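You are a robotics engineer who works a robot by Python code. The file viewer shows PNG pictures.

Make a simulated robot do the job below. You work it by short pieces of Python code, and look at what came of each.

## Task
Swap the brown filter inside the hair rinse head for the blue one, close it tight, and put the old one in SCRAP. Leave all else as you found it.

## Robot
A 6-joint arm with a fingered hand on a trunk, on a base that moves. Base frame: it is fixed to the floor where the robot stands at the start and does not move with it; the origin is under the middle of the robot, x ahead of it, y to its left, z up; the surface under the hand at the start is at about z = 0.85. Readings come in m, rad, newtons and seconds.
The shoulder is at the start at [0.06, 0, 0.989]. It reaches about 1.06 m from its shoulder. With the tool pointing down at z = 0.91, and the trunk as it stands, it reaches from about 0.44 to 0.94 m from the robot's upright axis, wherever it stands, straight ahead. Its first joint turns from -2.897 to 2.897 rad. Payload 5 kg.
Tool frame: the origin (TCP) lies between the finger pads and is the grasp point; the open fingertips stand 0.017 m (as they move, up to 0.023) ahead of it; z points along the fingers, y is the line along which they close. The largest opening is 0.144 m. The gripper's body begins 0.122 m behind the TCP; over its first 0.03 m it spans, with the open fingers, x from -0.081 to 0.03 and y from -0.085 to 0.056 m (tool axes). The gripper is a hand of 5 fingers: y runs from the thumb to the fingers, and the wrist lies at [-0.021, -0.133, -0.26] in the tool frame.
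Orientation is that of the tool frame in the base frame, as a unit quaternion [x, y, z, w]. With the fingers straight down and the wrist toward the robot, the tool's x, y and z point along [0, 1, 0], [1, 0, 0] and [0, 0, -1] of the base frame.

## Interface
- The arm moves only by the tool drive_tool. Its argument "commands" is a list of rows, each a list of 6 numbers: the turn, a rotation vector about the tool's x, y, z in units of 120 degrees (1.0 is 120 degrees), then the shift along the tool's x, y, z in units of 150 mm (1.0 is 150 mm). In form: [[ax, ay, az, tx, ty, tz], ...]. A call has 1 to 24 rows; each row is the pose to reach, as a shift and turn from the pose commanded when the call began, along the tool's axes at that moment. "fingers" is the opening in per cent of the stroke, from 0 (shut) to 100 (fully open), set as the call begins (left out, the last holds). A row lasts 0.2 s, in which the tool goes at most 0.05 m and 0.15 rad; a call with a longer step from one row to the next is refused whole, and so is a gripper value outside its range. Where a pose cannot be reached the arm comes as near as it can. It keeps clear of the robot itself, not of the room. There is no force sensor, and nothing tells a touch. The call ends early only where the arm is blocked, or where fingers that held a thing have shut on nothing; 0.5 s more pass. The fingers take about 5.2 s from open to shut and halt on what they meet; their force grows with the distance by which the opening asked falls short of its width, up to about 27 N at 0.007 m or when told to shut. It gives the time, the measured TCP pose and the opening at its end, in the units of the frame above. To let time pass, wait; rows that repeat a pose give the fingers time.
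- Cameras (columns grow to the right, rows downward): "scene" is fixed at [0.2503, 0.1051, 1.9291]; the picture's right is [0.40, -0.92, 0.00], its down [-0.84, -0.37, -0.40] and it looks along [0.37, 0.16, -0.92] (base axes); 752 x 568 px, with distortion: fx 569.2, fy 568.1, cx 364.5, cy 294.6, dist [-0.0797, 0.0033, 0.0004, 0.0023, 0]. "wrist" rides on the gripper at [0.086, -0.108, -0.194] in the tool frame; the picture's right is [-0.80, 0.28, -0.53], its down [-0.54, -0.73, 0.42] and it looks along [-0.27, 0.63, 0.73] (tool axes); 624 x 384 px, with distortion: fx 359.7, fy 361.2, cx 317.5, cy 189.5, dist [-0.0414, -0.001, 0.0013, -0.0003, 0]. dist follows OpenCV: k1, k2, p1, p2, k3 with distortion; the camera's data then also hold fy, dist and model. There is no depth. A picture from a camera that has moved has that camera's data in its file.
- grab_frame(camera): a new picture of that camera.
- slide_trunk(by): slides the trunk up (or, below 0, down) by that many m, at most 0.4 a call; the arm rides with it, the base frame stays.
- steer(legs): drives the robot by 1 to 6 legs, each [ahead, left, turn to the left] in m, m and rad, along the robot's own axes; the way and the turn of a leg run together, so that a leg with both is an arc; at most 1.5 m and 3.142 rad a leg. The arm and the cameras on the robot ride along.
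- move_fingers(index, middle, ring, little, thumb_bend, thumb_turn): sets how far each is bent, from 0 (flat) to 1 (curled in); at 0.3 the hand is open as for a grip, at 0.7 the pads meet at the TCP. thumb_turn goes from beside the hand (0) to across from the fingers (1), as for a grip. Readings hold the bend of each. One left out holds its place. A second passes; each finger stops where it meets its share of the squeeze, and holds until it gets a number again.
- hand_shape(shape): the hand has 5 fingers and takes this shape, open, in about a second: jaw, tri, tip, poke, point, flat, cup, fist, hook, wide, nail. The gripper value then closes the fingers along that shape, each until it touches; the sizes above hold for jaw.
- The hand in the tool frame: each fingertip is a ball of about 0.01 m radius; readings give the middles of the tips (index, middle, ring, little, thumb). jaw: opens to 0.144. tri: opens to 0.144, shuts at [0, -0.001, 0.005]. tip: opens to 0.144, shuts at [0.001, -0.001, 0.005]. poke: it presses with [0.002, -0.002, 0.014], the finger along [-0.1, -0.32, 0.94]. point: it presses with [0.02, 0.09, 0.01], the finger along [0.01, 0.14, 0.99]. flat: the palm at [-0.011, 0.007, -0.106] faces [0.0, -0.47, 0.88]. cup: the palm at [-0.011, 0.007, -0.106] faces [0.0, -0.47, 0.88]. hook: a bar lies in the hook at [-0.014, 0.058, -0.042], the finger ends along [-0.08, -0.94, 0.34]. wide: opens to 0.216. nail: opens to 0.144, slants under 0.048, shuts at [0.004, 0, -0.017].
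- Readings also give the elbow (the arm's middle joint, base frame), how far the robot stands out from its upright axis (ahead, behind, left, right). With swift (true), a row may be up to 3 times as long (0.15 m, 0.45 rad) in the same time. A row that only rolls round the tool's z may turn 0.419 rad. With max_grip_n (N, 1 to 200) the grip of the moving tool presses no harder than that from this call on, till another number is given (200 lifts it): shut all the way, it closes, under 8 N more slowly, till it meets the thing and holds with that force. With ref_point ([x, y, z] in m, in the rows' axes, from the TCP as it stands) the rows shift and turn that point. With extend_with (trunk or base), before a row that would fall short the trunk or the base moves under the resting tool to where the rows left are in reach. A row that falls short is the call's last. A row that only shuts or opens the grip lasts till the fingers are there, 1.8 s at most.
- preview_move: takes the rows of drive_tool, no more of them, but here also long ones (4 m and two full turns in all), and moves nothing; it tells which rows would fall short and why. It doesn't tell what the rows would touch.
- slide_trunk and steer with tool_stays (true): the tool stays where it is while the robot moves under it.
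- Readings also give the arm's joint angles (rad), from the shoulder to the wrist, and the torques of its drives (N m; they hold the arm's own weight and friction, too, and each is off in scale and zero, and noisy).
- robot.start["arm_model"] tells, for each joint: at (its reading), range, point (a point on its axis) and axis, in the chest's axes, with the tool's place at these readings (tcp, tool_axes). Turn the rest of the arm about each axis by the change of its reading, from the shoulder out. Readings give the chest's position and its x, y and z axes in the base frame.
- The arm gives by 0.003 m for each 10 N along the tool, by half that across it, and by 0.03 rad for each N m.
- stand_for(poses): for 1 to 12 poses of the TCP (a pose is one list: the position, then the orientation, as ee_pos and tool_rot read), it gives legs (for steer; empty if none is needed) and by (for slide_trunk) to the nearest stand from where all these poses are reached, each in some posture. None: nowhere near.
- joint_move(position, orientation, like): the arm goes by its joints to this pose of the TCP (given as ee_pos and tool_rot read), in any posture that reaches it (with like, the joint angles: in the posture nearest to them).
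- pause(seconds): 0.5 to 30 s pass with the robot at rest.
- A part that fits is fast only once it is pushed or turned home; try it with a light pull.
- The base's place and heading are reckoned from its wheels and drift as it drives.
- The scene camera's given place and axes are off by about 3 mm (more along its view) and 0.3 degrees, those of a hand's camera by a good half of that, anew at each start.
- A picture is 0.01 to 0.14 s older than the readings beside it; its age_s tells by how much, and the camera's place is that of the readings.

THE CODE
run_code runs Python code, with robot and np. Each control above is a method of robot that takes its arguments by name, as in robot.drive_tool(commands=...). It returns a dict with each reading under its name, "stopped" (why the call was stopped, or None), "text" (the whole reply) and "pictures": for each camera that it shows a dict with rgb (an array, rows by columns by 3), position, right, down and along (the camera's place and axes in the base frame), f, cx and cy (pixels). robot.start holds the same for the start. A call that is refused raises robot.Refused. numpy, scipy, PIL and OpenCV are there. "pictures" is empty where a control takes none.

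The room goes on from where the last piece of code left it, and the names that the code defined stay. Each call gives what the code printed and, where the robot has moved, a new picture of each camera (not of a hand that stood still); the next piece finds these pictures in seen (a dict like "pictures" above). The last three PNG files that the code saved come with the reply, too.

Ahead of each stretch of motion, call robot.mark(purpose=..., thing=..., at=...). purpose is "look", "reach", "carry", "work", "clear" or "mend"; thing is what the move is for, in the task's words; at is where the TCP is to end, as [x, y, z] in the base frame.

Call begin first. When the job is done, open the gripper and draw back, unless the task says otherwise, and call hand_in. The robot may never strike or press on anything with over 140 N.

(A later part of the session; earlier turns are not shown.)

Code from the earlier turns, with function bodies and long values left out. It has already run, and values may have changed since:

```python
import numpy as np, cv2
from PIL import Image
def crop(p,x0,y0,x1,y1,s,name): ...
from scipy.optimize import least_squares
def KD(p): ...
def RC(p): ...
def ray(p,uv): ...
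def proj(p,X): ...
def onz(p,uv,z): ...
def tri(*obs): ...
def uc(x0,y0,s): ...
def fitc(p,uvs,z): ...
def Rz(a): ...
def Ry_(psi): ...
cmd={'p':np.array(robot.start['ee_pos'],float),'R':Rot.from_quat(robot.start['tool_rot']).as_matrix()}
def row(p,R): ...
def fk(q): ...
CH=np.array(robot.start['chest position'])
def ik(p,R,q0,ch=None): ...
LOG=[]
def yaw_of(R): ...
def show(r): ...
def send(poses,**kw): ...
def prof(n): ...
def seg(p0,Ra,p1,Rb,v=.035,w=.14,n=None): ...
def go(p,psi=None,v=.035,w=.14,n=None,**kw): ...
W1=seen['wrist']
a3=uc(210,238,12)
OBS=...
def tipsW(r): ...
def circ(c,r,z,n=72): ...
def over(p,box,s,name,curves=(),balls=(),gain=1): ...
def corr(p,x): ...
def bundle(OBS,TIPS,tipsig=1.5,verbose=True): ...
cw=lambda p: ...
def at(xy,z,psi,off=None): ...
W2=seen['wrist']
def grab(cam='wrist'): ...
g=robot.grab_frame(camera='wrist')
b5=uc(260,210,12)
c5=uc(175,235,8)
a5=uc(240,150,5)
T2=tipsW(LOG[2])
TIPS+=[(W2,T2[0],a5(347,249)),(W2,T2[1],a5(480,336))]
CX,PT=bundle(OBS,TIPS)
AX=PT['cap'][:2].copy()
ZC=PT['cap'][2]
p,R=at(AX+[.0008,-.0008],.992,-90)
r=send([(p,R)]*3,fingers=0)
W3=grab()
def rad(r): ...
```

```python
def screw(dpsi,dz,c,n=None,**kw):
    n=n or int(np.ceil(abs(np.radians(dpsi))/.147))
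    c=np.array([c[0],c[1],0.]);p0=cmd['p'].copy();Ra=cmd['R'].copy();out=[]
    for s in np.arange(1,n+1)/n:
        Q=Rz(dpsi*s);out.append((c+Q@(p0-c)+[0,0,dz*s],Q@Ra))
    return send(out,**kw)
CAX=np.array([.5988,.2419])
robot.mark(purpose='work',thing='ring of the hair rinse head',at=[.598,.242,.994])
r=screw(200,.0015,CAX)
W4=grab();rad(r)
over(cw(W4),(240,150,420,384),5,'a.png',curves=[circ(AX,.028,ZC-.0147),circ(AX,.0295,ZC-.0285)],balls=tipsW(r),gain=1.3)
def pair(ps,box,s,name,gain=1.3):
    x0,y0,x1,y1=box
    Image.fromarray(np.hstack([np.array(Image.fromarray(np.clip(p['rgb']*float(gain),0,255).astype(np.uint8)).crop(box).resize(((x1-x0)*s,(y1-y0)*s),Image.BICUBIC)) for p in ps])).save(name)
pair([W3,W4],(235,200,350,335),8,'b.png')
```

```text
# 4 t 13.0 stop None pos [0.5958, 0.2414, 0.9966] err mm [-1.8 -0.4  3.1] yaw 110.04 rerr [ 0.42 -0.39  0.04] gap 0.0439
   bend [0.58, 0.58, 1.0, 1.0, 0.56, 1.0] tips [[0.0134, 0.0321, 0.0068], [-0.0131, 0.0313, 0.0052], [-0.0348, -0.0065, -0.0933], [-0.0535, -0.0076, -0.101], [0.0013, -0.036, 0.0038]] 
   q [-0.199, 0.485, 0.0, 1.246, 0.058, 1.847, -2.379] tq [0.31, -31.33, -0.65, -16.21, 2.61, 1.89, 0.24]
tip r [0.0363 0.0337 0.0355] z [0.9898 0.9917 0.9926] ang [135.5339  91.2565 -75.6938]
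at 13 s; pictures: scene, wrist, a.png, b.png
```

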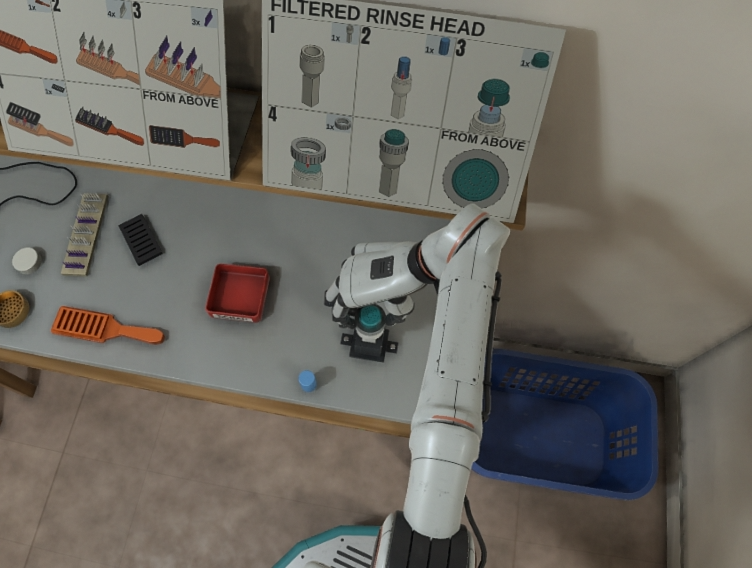

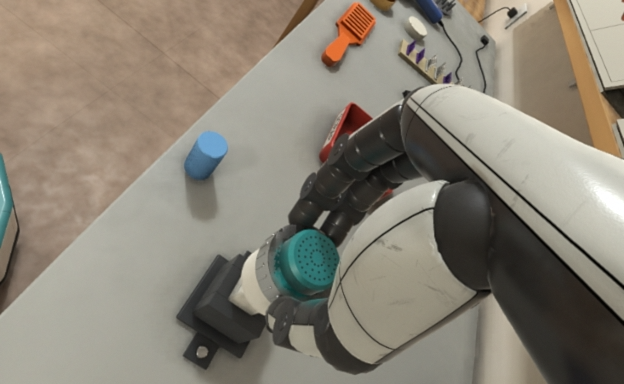

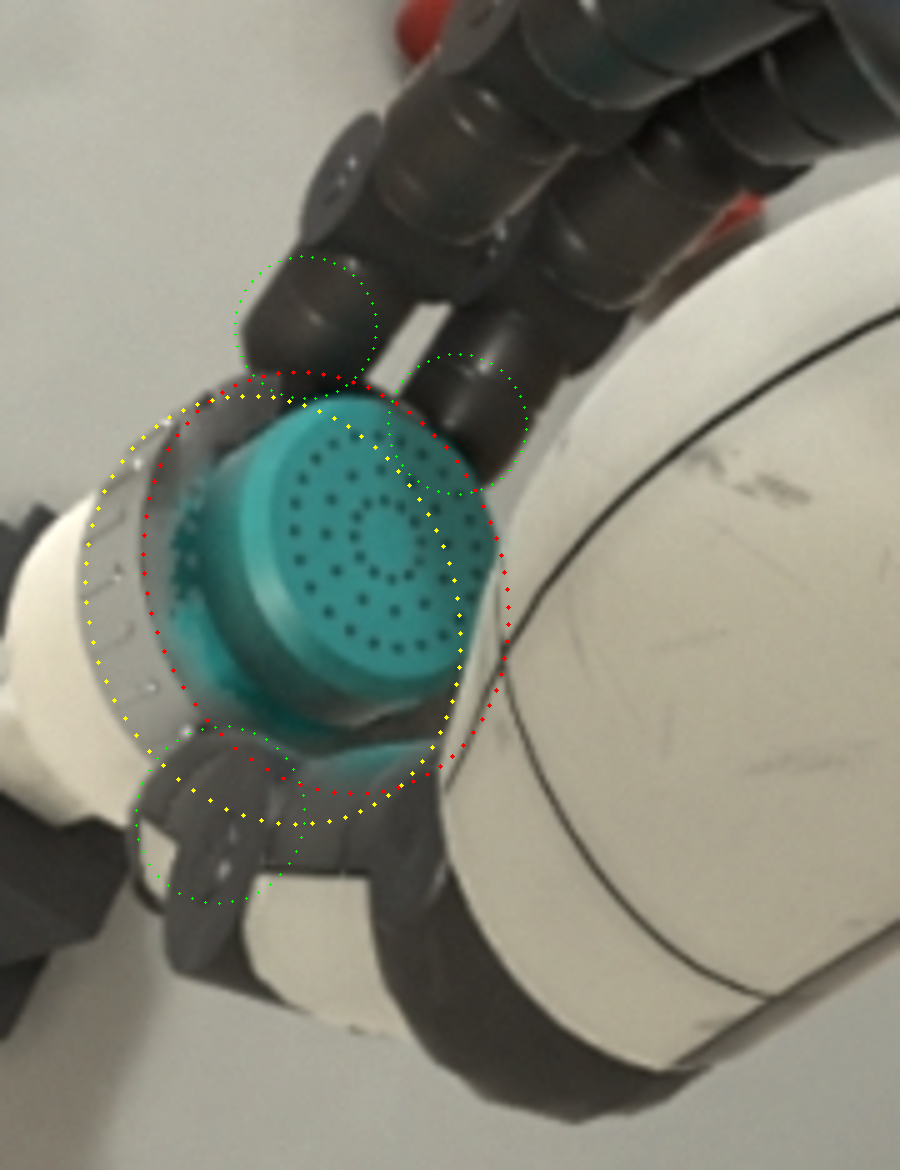

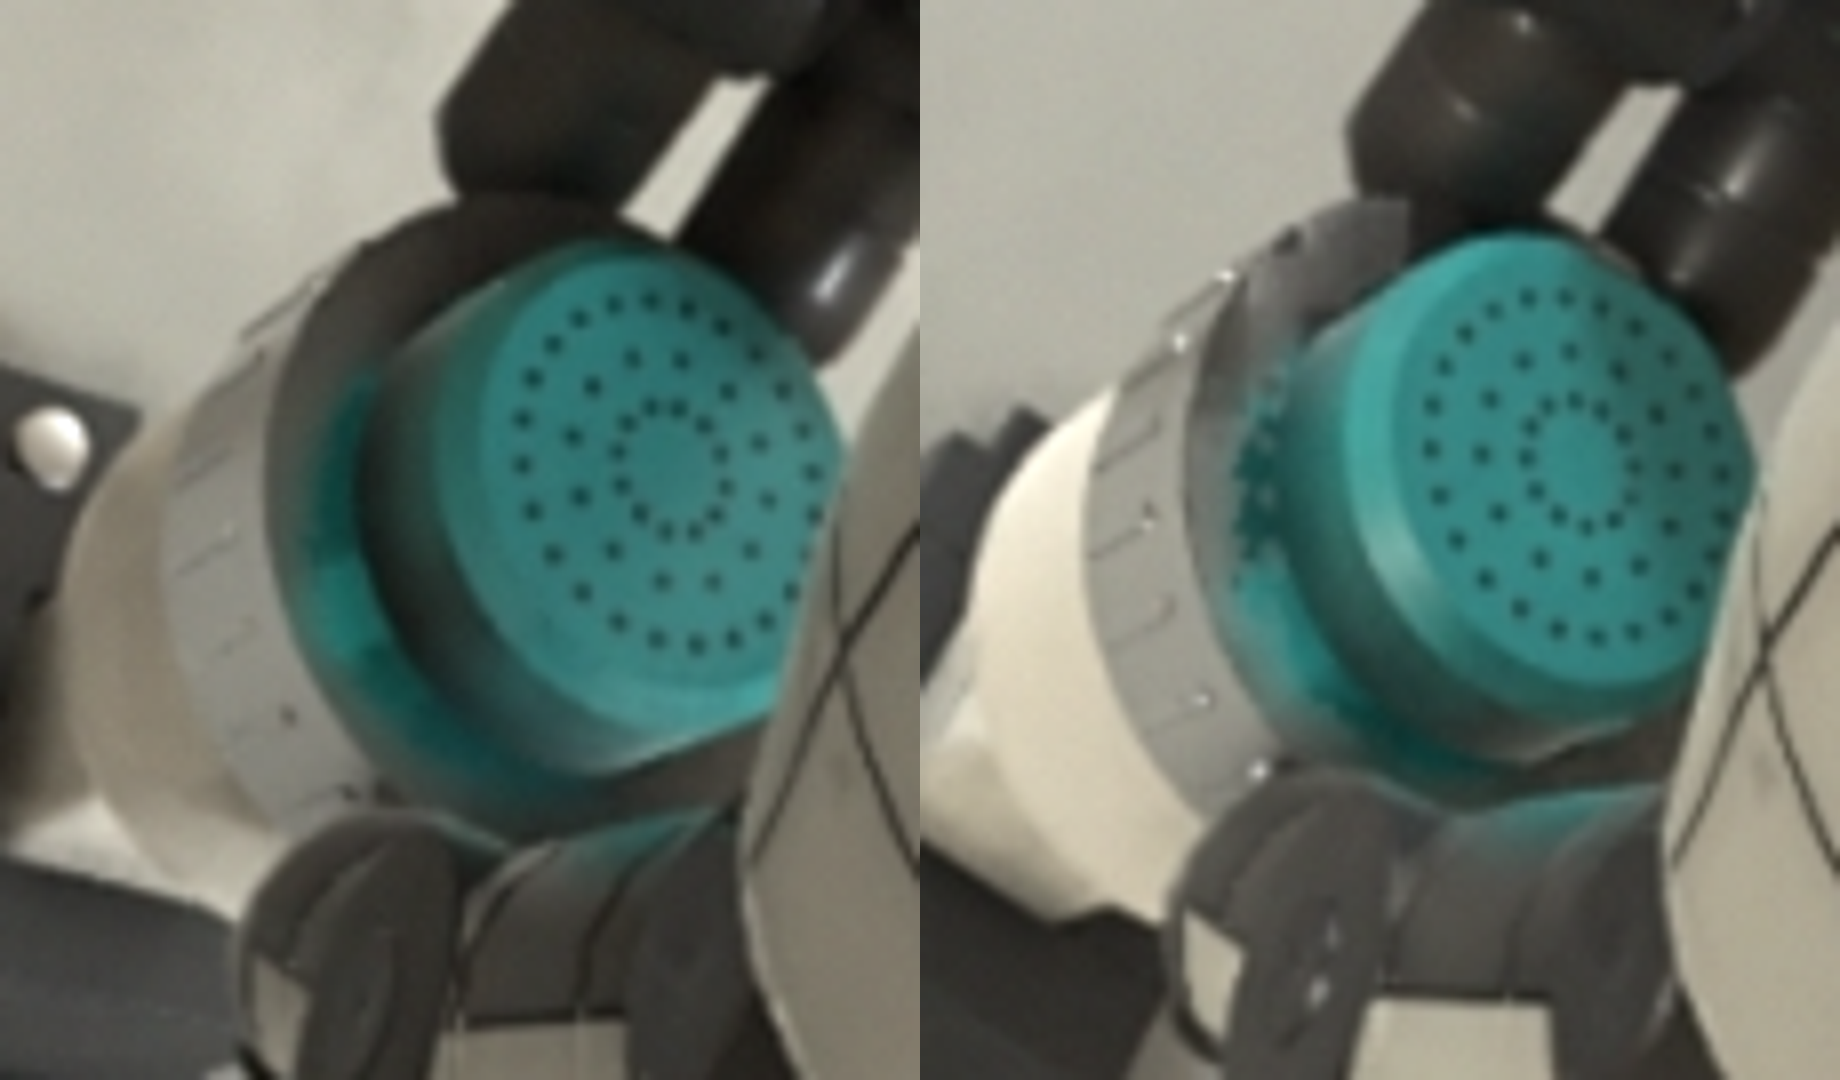

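```python
S4=seen['scene']
r=go(cmd['p']+[0,0,.004],n=2)
W5=grab();rad(r)
pair([W4,W5],(200,200,350,345),6,'b.png')
```

```text
# 5 t 13.6 stop None pos [0.5959, 0.2422, 0.999] err mm [-1.7  0.4  1.5] yaw 109.92 rerr [ 0.15 -0.21 -0.08] gap 0.0437
   bend [0.58, 0.58, 1.0, 1.0, 0.56, 1.0] tips [[0.0134, 0.0321, 0.0068], [-0.0131, 0.0313, 0.0052], [-0.0348, -0.0065, -0.0933], [-0.0535, -0.0076, -0.101], [0.0013, -0.036, 0.0038]] 
   q [-0.202, 0.489, 0.0, 1.234, 0.049, 1.861, -2.37] tq [0.22, -30.63, -0.46, -17.34, 2.72, 2.12, 0.22]
tip r [0.0368 0.0345 0.0348] z [0.9922 0.9939 0.9951] ang [134.4874  90.9783 -75.3532]
at 14 s; pictures: scene, wrist, b.png
```

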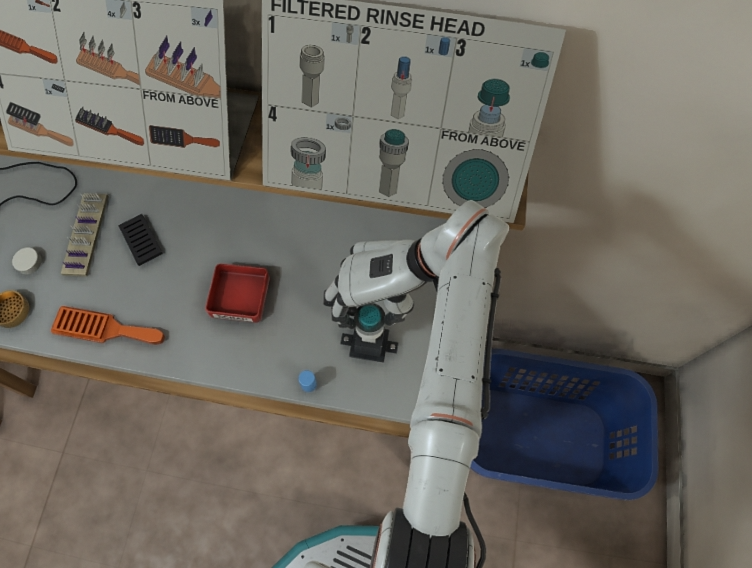

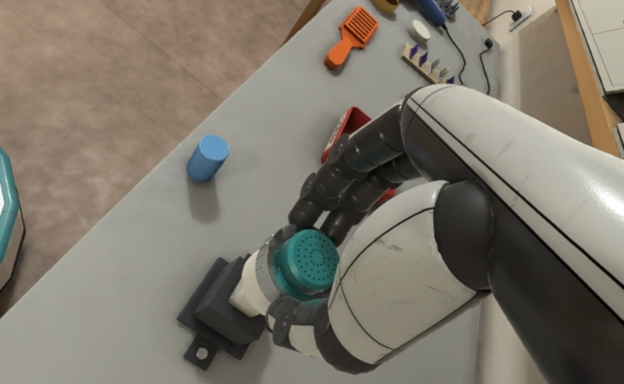

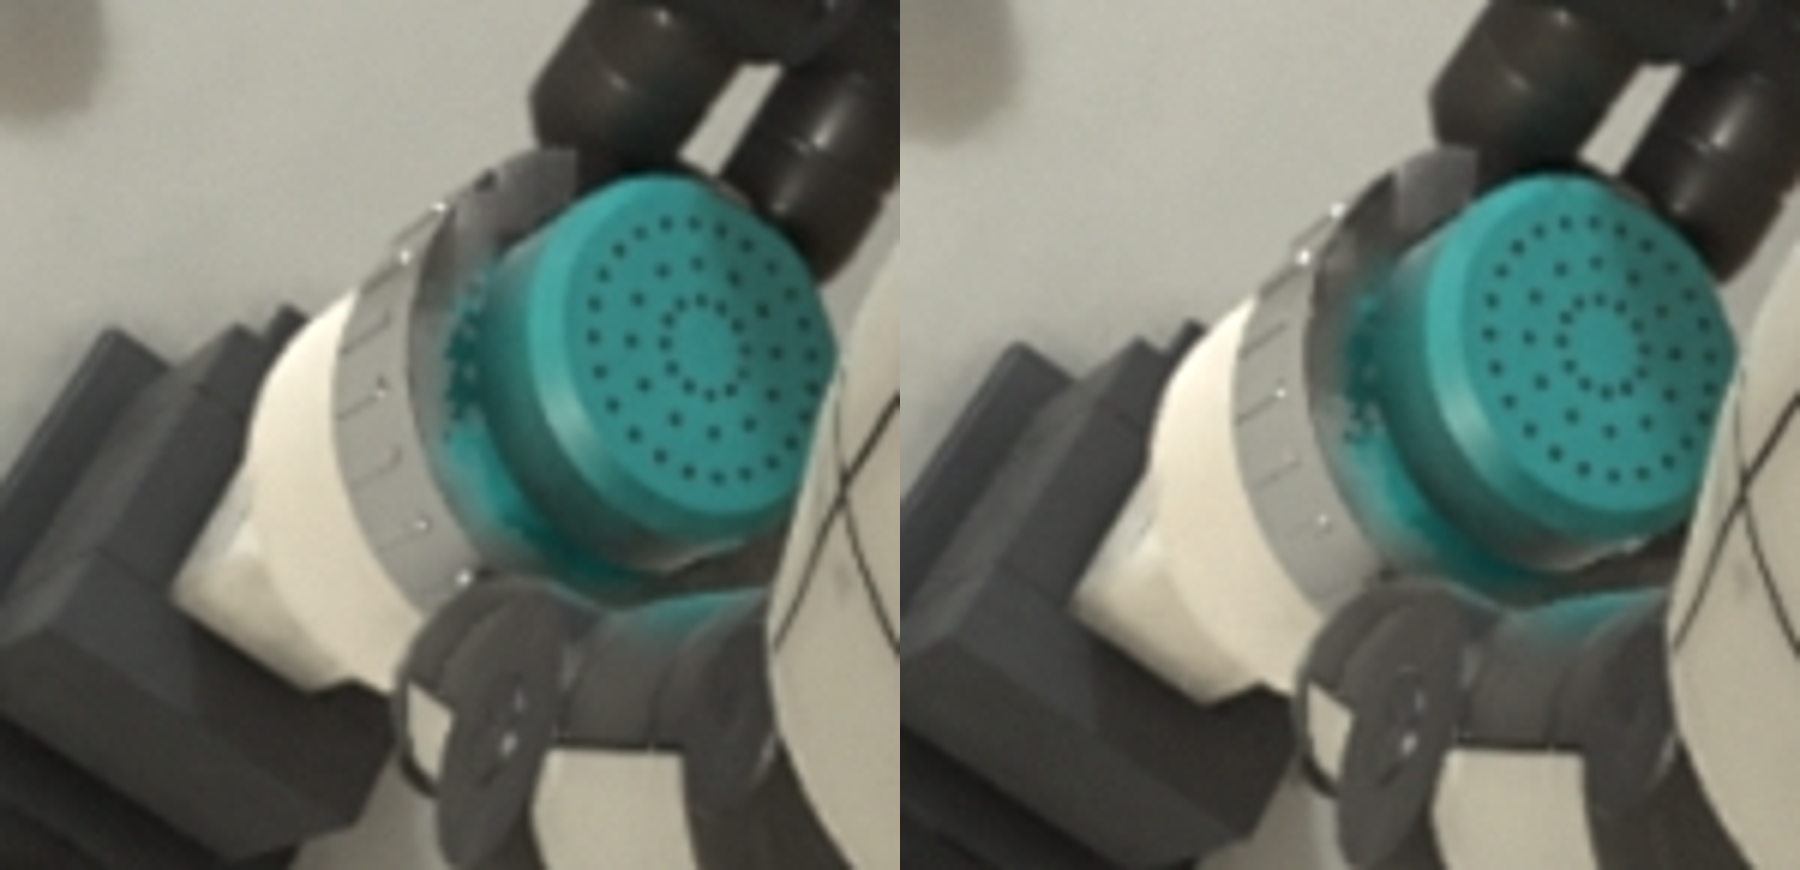

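```python
def psi_now(): return yaw_of(cmd['R'])
def swing(psi1,z1,off,fingers=54,c=None):
    # open, roll round the tool's z, end centred on the axis
    c=CAX if c is None else c
    p0=cmd['p'].copy();Ra=cmd['R'].copy();d=psi1-psi_now();sg=np.sign(d)
    p1,R1=at(c,z1,psi1,off)
    mid=d-sg*20;n=int(np.ceil(abs(mid)/17.))
    out=[(p0,Ra),(p0,Rz(sg*8)@Ra)]+[(p0,Rz(sg*8+mid*s)@Ra) for s in np.arange(1,n+1)/n]
    out+=[((p0+p1)/2,Rz(d-sg*4)@Ra),(p1,R1)]
    return send(out,fingers=fingers)
def grip(f=0,**kw): return send([(cmd['p'].copy(),cmd['R'].copy())],fingers=f,**kw)
OFFR=np.array([-.0007,-.0005,0]);CAX=np.array([.5986,.2418])
r=go(cmd['p']-[0,0,.0042],n=2)
robot.mark(purpose='reach',thing='ring of the hair rinse head',at=[.599,.242,.992])
r=swing(-90,.9925,OFFR);W6=grab();R6=r
r=grip();rad(r);W7=grab()
robot.mark(purpose='work',thing='ring of the hair rinse head',at=[.598,.242,.994])
r=screw(200,.0015,CAX);rad(r)
W8=grab()
pair([W7,W8],(200,200,350,345),6,'b.png')
pair([W2,W6],(200,200,350,345),6,'a.png')
```

```text
# 6 t 14.5 stop None pos [0.5961, 0.2425, 0.994] err mm [-1.5  0.7  0.7] yaw 109.92 rerr [ 0.02 -0.11 -0.08] gap 0.0437
   bend [0.58, 0.58, 1.0, 1.0, 0.56, 1.0] tips [[0.0134, 0.0321, 0.0068], [-0.0131, 0.0313, 0.0052], [-0.0348, -0.0065, -0.0933], [-0.0535, -0.0076, -0.101], [0.0013, -0.036, 0.0038]] 
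   q [-0.202, 0.49, 0.0, 1.241, 0.052, 1.85, -2.37] tq [0.44, -30.51, -0.14, -16.38, 2.82, 1.88, 0.18]
# 7 t 19.3 stop None pos [0.5991, 0.2411, 0.9938] err mm [-0.2 -0.2  1.3] yaw -90.11 rerr [ 0.23  0.11 -0.11] gap 0.0775
   bend [0.48, 0.49, 0.95, 0.96, 0.49, 1.0] tips [[0.0124, 0.0486, 0.0063], [-0.0129, 0.0477, 0.0062], [-0.035, -0.0117, -0.0795], [-0.0507, -0.0119, -0.0879], [0.0, -0.0501, 0.0052]] 
   q [-0.623, 0.572, 0.0, 1.117, -1.37, 2.307, 1.312] tq [0.53, -30.1, -0.32, -15.5, -2.21, -0.46, 0.11]
# 8 t 21.2 stop None pos [0.5992, 0.2412, 0.9935] err mm [-0.1 -0.1  1. ] yaw -90.12 rerr [ 0.23  0.23 -0.11] gap 0.0424
   bend [0.58, 0.58, 0.99, 1.0, 0.56, 1.0] tips [[0.0131, 0.0298, 0.0064], [-0.0127, 0.0307, 0.0049], [-0.0349, -0.0092, -0.0878], [-0.0509, -0.0109, -0.0954], [-0.0002, -0.0376, 0.0033]] 
   q [-0.623, 0.572, 0.0, 1.117, -1.37, 2.307, 1.312] tq [0.62, -31.21, -1.02, -15.9, -2.05, -0.61, 0.22]
tip r [0.0333 0.0332 0.0372] z [0.9869 0.9885 0.9904] ang [ -65.0376 -110.7101   88.6082]
# 9 t 27.1 stop None pos [0.5964, 0.2425, 0.994] err mm [-1.4  0.5  0. ] yaw 110.04 rerr [-0.11 -0.02  0.04] gap 0.0418
   bend [0.58, 0.58, 1.0, 1.0, 0.56, 1.0] tips [[0.0131, 0.0298, 0.0064], [-0.0131, 0.0307, 0.0061], [-0.036, -0.0067, -0.0923], [-0.0522, -0.0073, -0.1004], [-0.0002, -0.0376, 0.0033]] 
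   q [-0.204, 0.492, 0.0, 1.236, 0.049, 1.855, -2.372] tq [-0.07, -29.61, -0.67, -16.13, 2.62, 1.93, 0.21]
tip r [0.0344 0.0342 0.0362] z [0.9875 0.9878 0.9908] ang [134.8501  89.9445 -71.7748]
at 27 s; pictures: scene, wrist, b.png, a.png
```

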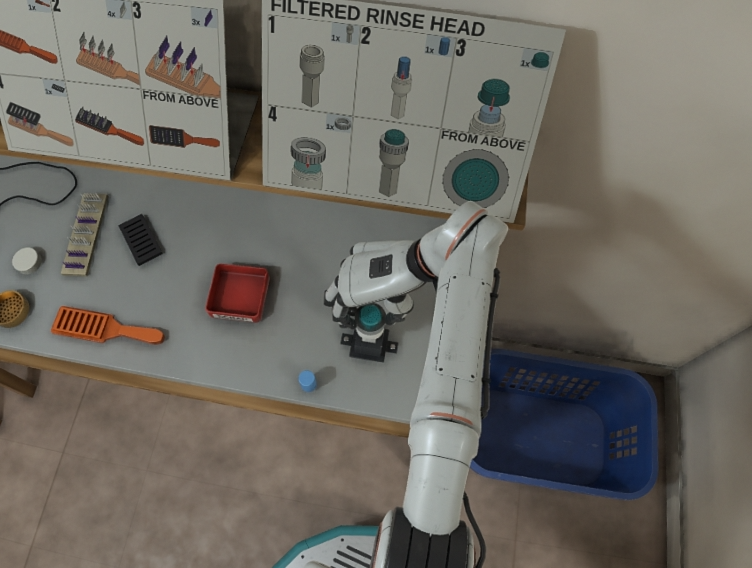

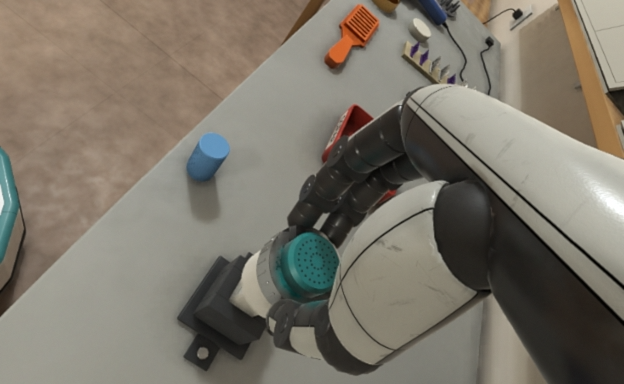

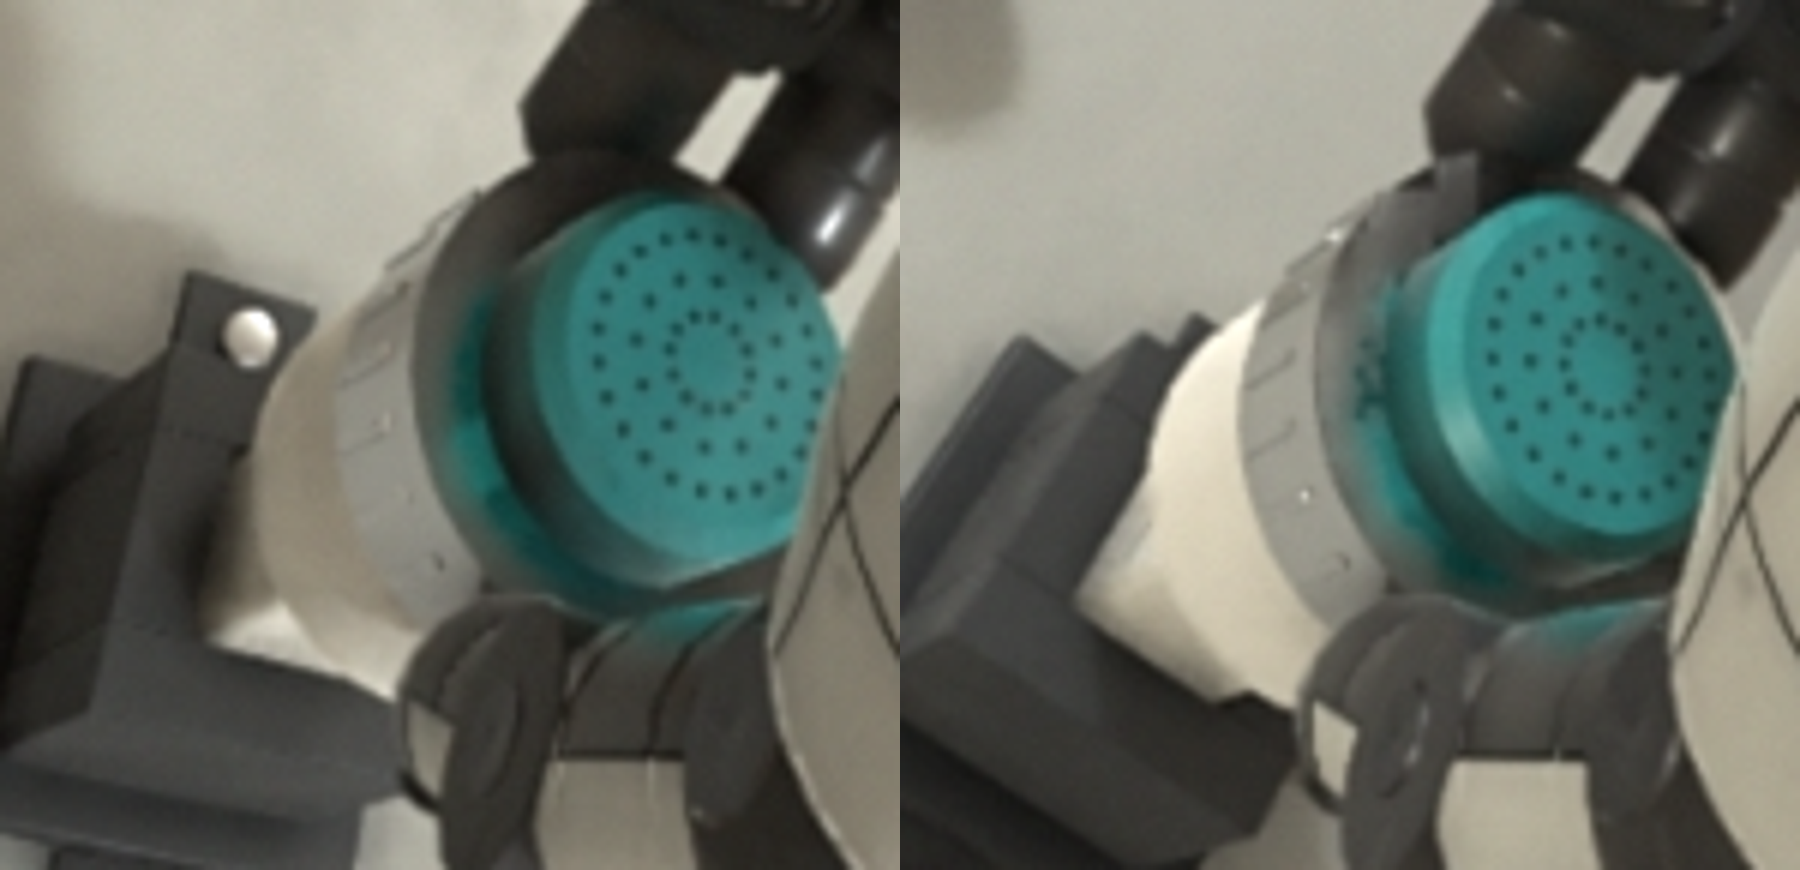

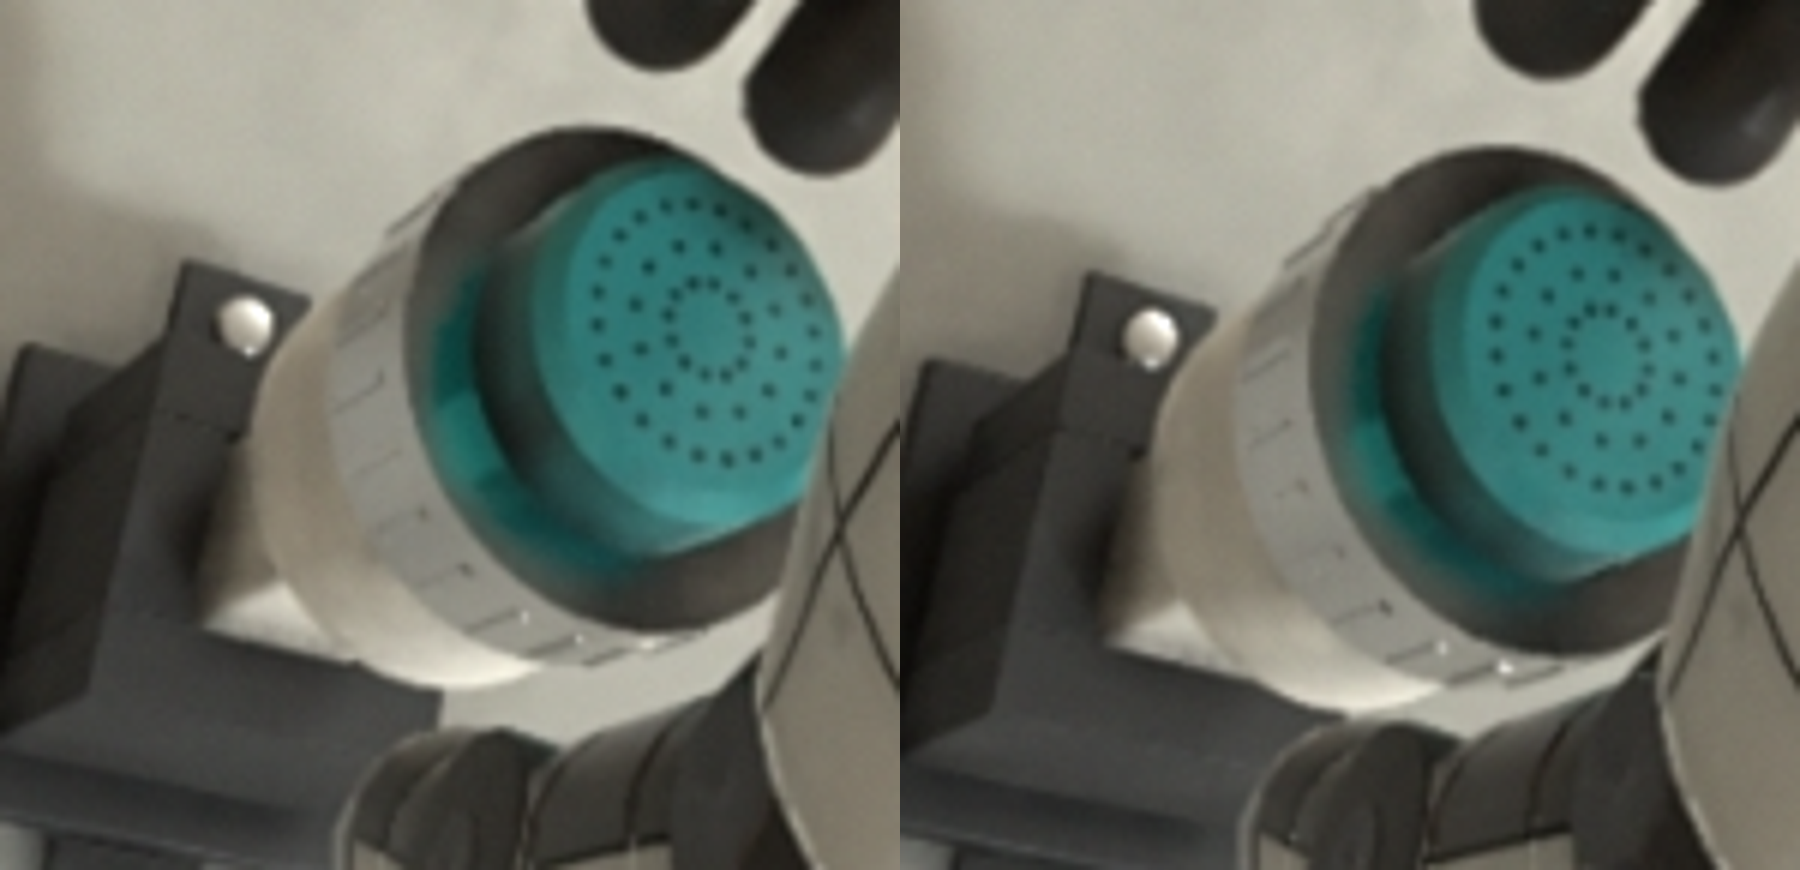

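```python
from scipy import ndimage as ndi
def dots(p,c0,rad_px):
    g=p['rgb'][...,1].astype(float)
    d=ndi.gaussian_filter(g,1.8)-ndi.gaussian_filter(g,.7)
    mx=(d==ndi.maximum_filter(d,3))&(d>4)
    rgb=ndi.gaussian_filter(p['rgb'].astype(float),(1.5,1.5,0))
    teal=ndi.binary_erosion(rgb[...,1]>rgb[...,0]*1.35,iterations=2)
    out=[]
    for v,u in zip(*np.nonzero(mx&teal)):
        if np.hypot(u-c0[0],v-c0[1])<rad_px:
            du=(d[v,u+1]-d[v,u-1])/(2*(2*d[v,u]-d[v,u+1]-d[v,u-1]));dv=(d[v+1,u]-d[v-1,u])/(2*(2*d[v,u]-d[v+1,u]-d[v-1,u]))
            out.append((u+du,v+dv))
    return np.array(out)
def capfit(p,c0,z=None,rad_px=26):
    z=ZC if z is None else z
    q=cw(p);D=dots(p,c0,rad_px);X=np.array([onz(q,uv,z)[:2] for uv in D]);c=onz(q,c0,z)[:2]
    rr=np.array([.0051,.0089,.0136])
    for it in range(3):
        d=np.linalg.norm(X-c,axis=1);k=np.abs(d[:,None]-rr).argmin(1);ok=np.abs(d-rr[k])<.0011
        s=least_squares(lambda x:np.linalg.norm(X[ok]-x[:2],axis=1)-x[2:][k[ok]],np.r_[c,rr],loss='soft_l1',f_scale=1e-4,x_scale=1e-3);c=s.x[:2];rr=s.x[2:]
    a=np.arctan2(*(X-c).T[::-1])[ok&(k==1)];ph=np.degrees(np.angle(np.exp(12j*a).sum()))/12
    return np.r_[c,z],rr,ph,int(ok.sum()),proj(q,np.r_[c,z])[0]
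def zprofile(p,c,r_,zs,half=35,shift=0):
    q=cw(p);a0=np.arctan2(q['position'][1]-c[1],q['position'][0]-c[0])
    t=a0+np.radians(np.linspace(-half,half,41)+shift);g=p['rgb'].astype(float)[...,0];out=[]
    for z in zs:
        uv=proj(q,np.c_[c[0]+r_*np.cos(t),c[1]+r_*np.sin(t),np.full(len(t),z)])
        out.append(ndi.map_coordinates(g,[uv[:,1],uv[:,0]],order=3).mean())
    return np.array(out)
def ringh(p,c0):
    C,rr,ph,n,uv=capfit(p,c0)
    q=cw(p);C=q['position']+(C-q['position'])*.0136/rr[2]
    zs=np.arange(-.036,-.004,.0001);pr=zprofile(p,C,.0283,C[2]+zs,25,-18);d=np.gradient(ndi.gaussian_filter1d(pr,3))
    m=zs<-.019;zb=zs[m][d[m].argmin()];m2=(zs>zb+.011)&(zs<zb+.019);zt=zs[m2][d[m2].argmin()]
    print('cap',C,'r',rr*1e3,'phase',round(ph,1),n,'uv',uv,'ring bottom/top below cap top mm',round(zb*1e3,1),round(zt*1e3,1))
    return C,zb,zt
e6=uc(200,200,6)
for nm,w,c0 in [('W1',W1,a3(860,491)),('W2',W2,b5(698,538)),('W3',W3,a5(396,543)),('W4',W4,e6(705,346)),('W5',W5,e6(703,345)),('W6',W6,e6(707,356)),('W7',W7,e6(710,362)),('W8',W8,e6(704,366))]:
    print(nm,end=' ');ringh(w,c0)
r=go(cmd['p']+[0,0,.004],n=2)
W9=grab();rad(r)
pair([W8,W9],(200,200,350,345),6,'b.png')
```

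```text
W1 cap [0.5976 0.2406 1.0048] r [ 4.9981  8.9566 13.4285] phase 13.6 48 uv [281.2028 278.3986] ring bottom/top below cap top mm -21.5 -4.8
W2 cap [0.597  0.2403 1.0063] r [ 4.9966  8.9945 13.479 ] phase 13.9 47 uv [317.7639 254.3423] ring bottom/top below cap top mm -20.7 -8.3
W3 cap [0.5976 0.242  1.0074] r [ 5.023   9.03   13.5599] phase 13.8 45 uv [318.6009 258.1522] ring bottom/top below cap top mm -29.8 -13.8
W4 cap [0.597  0.2406 1.0081] r [ 5.068   9.0683 13.6144] phase -13.9 46 uv [317.1398 257.4104] ring bottom/top below cap top mm -31.0 -12.6
W5 cap [0.5949 0.2425 1.0109] r [ 5.1629  9.2431 13.8241] phase 14.9 46 uv [316.7621 257.1463] ring bottom/top below cap top mm -31.0 -12.9
W6 cap [0.5975 0.2401 1.0053] r [ 4.9766  8.9325 13.4034] phase 14.4 47 uv [317.562  258.9395] ring bottom/top below cap top mm -19.4 -4.8
W7 cap [0.5975 0.2411 1.0059] r [ 4.9781  8.9367 13.4463] phase 14.7 45 uv [318.0125 259.9116] ring bottom/top below cap top mm -33.5 -17.8
W8 cap [0.5975 0.2414 1.0059] r [ 5.0086  8.9461 13.4535] phase -14.1 45 uv [317.0361 260.7116] ring bottom/top below cap top mm -29.5 -11.0
# 10 t 27.8 stop None pos [0.5971, 0.2437, 0.9982] err mm [-0.7  1.7  0.2] yaw 110.04 rerr [-0.13  0.09  0.04] gap 0.0418
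   bend [0.58, 0.58, 1.0, 1.0, 0.56, 1.0] tips [[0.0131, 0.0298, 0.0064], [-0.0131, 0.0307, 0.0061], [-0.036, -0.0067, -0.0923], [-0.0522, -0.0073, -0.1004], [-0.0002, -0.0376, 0.0033]] 
   q [-0.204, 0.496, 0.0, 1.225, 0.044, 1.864, -2.372] tq [-0.04, -30.57, -0.3, -17.47, 2.82, 1.91, 0.06]
tip r [0.0348 0.0354 0.0353] z [0.9918 0.992  0.995 ] ang [132.6569  88.8338 -70.0951]
at 28 s; pictures: scene, wrist, b.png
```

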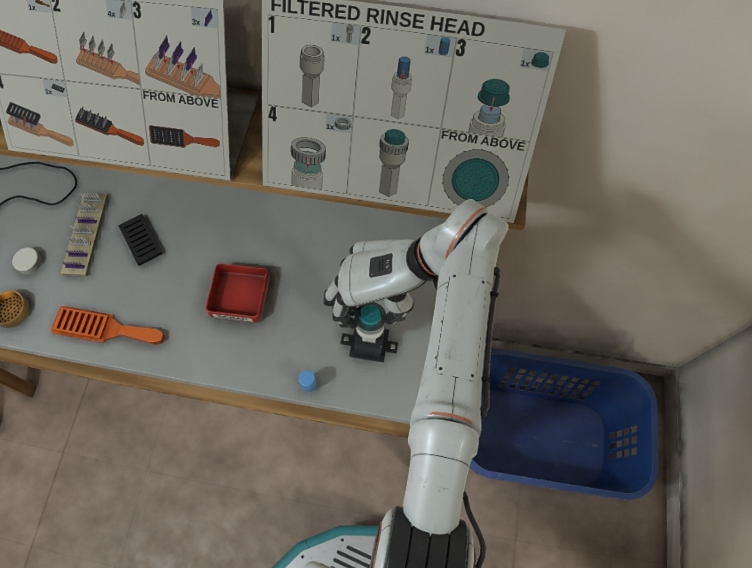

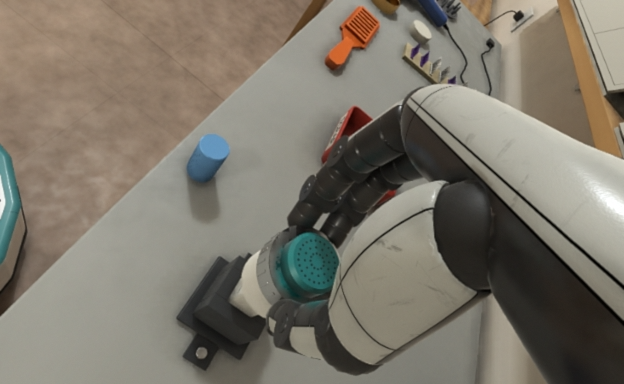

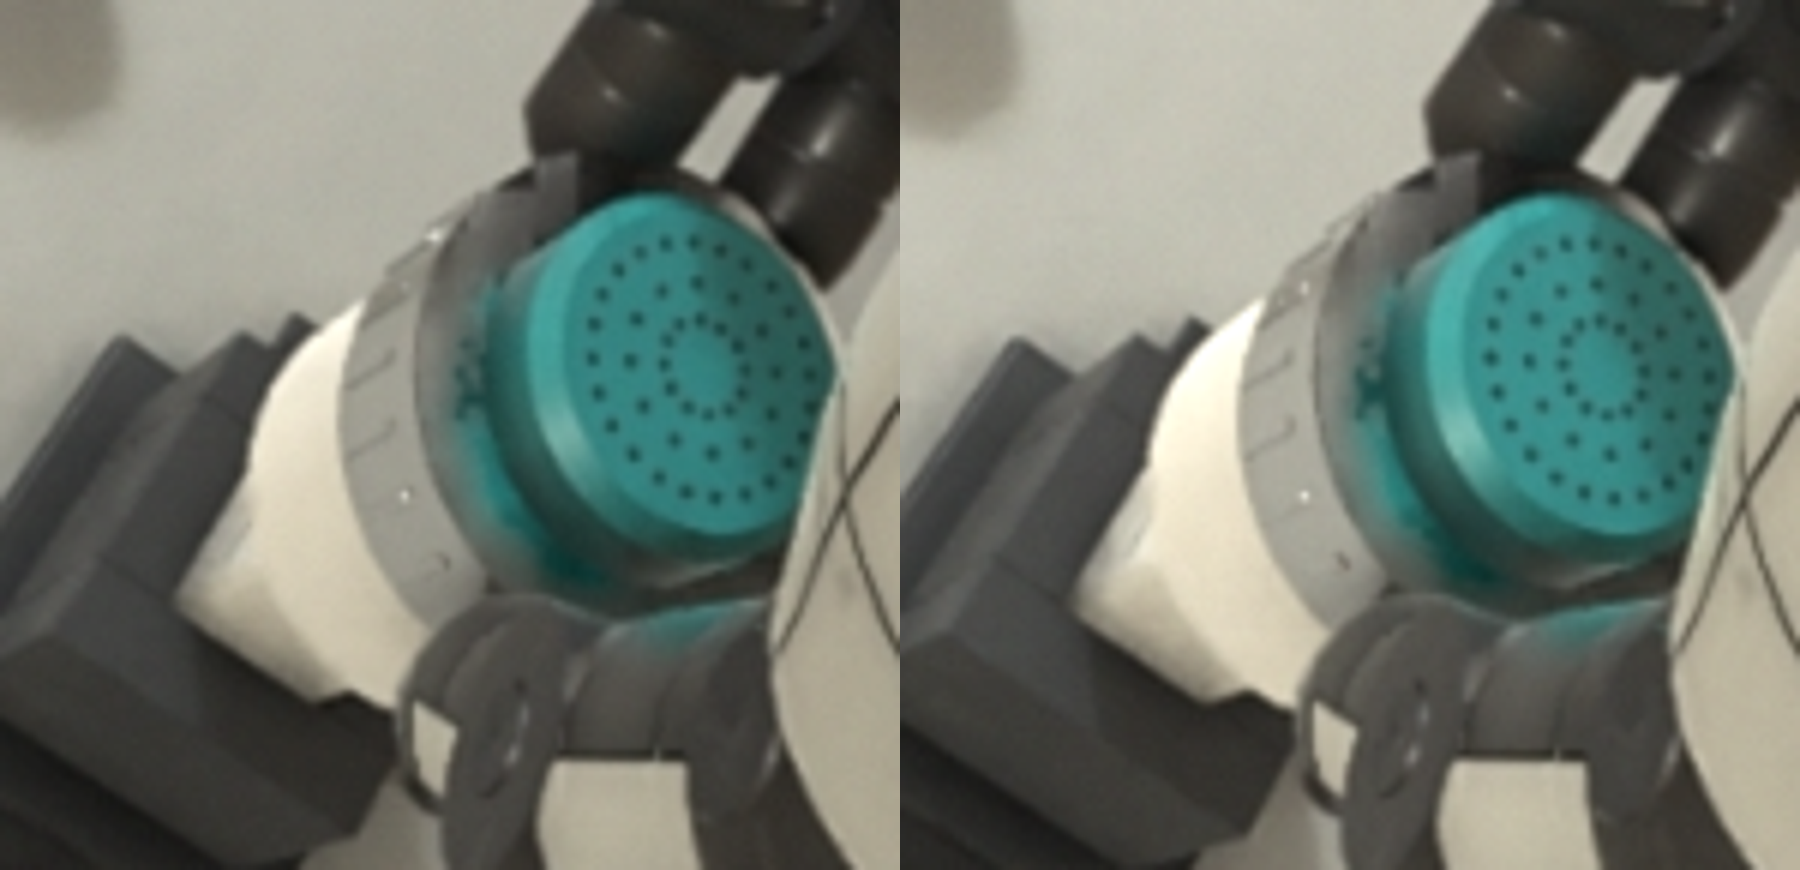

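```python
def ringh(p,c0,pr_=False):
    C,rr,ph,n,uv=capfit(p,c0)
    q=cw(p);C=q['position']+(C-q['position'])*.0135/rr[2]
    zs=np.arange(-.0175,.002,.0001);pr=zprofile(p,C,.0281,C[2]+zs,25,-18);d=np.gradient(ndi.gaussian_filter1d(pr,3))
    zt=zs[d.argmin()]
    print('cap',C,'r',rr*1e3,'phase',round(ph,1),n,'uv',uv,'ring top below cap top mm',round(zt*1e3,1))
    return C,zt
r=go(cmd['p']-[0,0,.0042],n=2)
robot.mark(purpose='reach',thing='ring of the hair rinse head',at=[.599,.242,.994])
r=swing(-90,.9940,OFFR);W10=grab()
r=grip();rad(r);W11=grab()
robot.mark(purpose='work',thing='ring of the hair rinse head',at=[.598,.242,.996])
r=screw(200,.0017,CAX);rad(r)
W12=grab()
for nm,w,c0 in [('W1',W1,a3(860,491)),('W2',W2,b5(698,538)),('W3',W3,a5(396,543)),('W4',W4,e6(705,346)),('W5',W5,e6(703,345)),('W6',W6,e6(707,356)),('W7',W7,e6(710,362)),('W8',W8,e6(704,366)),('W9',W9,e6(704,366)),('W10',W10,e6(707,360)),('W11',W11,e6(707,364)),('W12',W12,e6(704,366))]:
    print(nm,end=' ')
    try: ringh(w,c0)
    except Exception as e: print(e)
pair([W11,W12],(200,200,350,345),6,'b.png')
```

```text
# 11 t 28.6 stop None pos [0.5982, 0.244, 0.9943] err mm [0.4 2.  0.5] yaw 110.04 rerr [-0.13  0.09  0.04] gap 0.0418
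   bend [0.58, 0.58, 1.0, 1.0, 0.56, 1.0] tips [[0.0131, 0.0298, 0.0064], [-0.0131, 0.0307, 0.0061], [-0.036, -0.0067, -0.0923], [-0.0522, -0.0073, -0.1004], [-0.0002, -0.0376, 0.0033]] 
   q [-0.204, 0.497, 0.0, 1.227, 0.047, 1.861, -2.372] tq [-0.33, -28.53, -0.56, -16.1, 2.43, 1.5, 0.11]
# 12 t 33.4 stop None pos [0.5993, 0.2439, 0.9948] err mm [0.  2.6 0.8] yaw -90.11 rerr [ 0.    0.   -0.11] gap 0.0773
   bend [0.48, 0.49, 0.95, 0.96, 0.48, 1.0] tips [[0.0131, 0.0491, 0.0052], [-0.0125, 0.0492, 0.0055], [-0.0352, -0.0094, -0.0789], [-0.0518, -0.0116, -0.0879], [0.0, -0.0513, 0.0041]] 
   q [-0.628, 0.578, 0.0, 1.108, -1.384, 2.32, 1.304] tq [0.9, -30.34, -0.58, -15.56, -2.12, -0.46, 0.15]
# 13 t 35.5 stop None pos [0.5975, 0.2415, 0.9959] err mm [-1.8  0.2  1.9] yaw -90.0 rerr [-0.    0.11 -0.  ] gap 0.0474
   bend [0.58, 0.57, 0.99, 1.0, 0.56, 1.0] tips [[0.0131, 0.0323, 0.005], [-0.0131, 0.0327, 0.0047], [-0.0339, -0.0099, -0.0869], [-0.051, -0.0093, -0.0963], [0.0001, -0.0355, 0.0036]] 
   q [-0.628, 0.576, 0.0, 1.108, -1.384, 2.32, 1.302] tq [0.12, -31.31, -0.14, -15.09, -1.94, -0.46, 0.18]
tip r [0.0347 0.0356 0.0354] z [0.9909 0.9912 0.9923] ang [ -69.0056 -112.7725   90.9147]
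# 14 t 40.8 stop None pos [0.5977, 0.242, 0.9964] err mm [-0.1 -0.   0.7] yaw 110.15 rerr [ 0.29 -0.3   0.15] gap 0.0466
   bend [0.58, 0.57, 1.0, 1.0, 0.56, 1.0] tips [[0.0131, 0.0323, 0.005], [-0.0117, 0.0339, 0.0047], [-0.0357, -0.006, -0.0926], [-0.0524, -0.0074, -0.0999], [0.0004, -0.0357, 0.0043]] 
   q [-0.201, 0.492, 0.0, 1.234, 0.052, 1.855, -2.377] tq [-0.55, -30.21, -0.7, -16.83, 3.08, 2.08, 0.2]
tip r [0.0355 0.0363 0.0352] z [0.9914 0.9919 0.992 ] ang [132.2756  91.7794 -70.9303]
W1 cap [0.5981 0.2415 1.0066] r [ 4.9981  8.9566 13.4285] phase 13.6 48 uv [281.2028 278.3986] ring top below cap top mm -13.8
W2 cap [0.5976 0.2411 1.0076] r [ 4.9966  8.9945 13.479 ] phase 13.9 47 uv [317.7639 254.3423] ring top below cap top mm -14.1
W3 cap [0.5982 0.2428 1.0087] r [ 5.023   9.03   13.5599] phase 13.8 45 uv [318.6009 258.1522] ring top below cap top mm -13.7
W4 cap [0.5967 0.2396 1.0094] r [ 5.068   9.0683 13.6144] phase -13.9 46 uv [317.1398 257.4104] ring top below cap top mm -12.5
W5 cap [0.5946 0.2415 1.0123] r [ 5.1629  9.2431 13.8241] phase 14.9 46 uv [316.7621 257.1463] ring top below cap top mm -12.8
W6 cap [0.5982 0.2409 1.0066] r [ 4.9766  8.9325 13.4034] phase 14.4 47 uv [317.562  258.9395] ring top below cap top mm -12.5
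W7 cap [0.5981 0.2419 1.0072] r [ 4.9781  8.9367 13.4463] phase 14.7 45 uv [318.0125 259.9116] ring top below cap top mm -12.2
W8 cap [0.5972 0.2404 1.0073] r [ 5.0086  8.9461 13.4535] phase -14.1 45 uv [317.0361 260.7116] ring top below cap top mm -10.9
W9 cap [0.5982 0.2416 1.0106] r [ 5.0926  9.1166 13.6992] phase -14.7 45 uv [316.8458 260.8681] ring top below cap top mm -10.8
W10 cap [0.5972 0.2412 1.0073] r [ 4.9475  8.9662 13.4551] phase 14.8 48 uv [317.7936 255.9753] ring top below cap top mm -10.8
W11 cap [0.5961 0.2418 1.0072] r [ 4.9834  8.9865 13.448 ] phase -14.9 48 uv [317.5404 257.373 ] ring top below cap top mm -10.8
W12 cap [0.598  0.2426 1.0065] r [ 4.9722  8.9332 13.3999] phase -14.9 48 uv [315.5297 258.1232] ring top below cap top mm -9.5
at 41 s; pictures: scene, wrist, b.png
```

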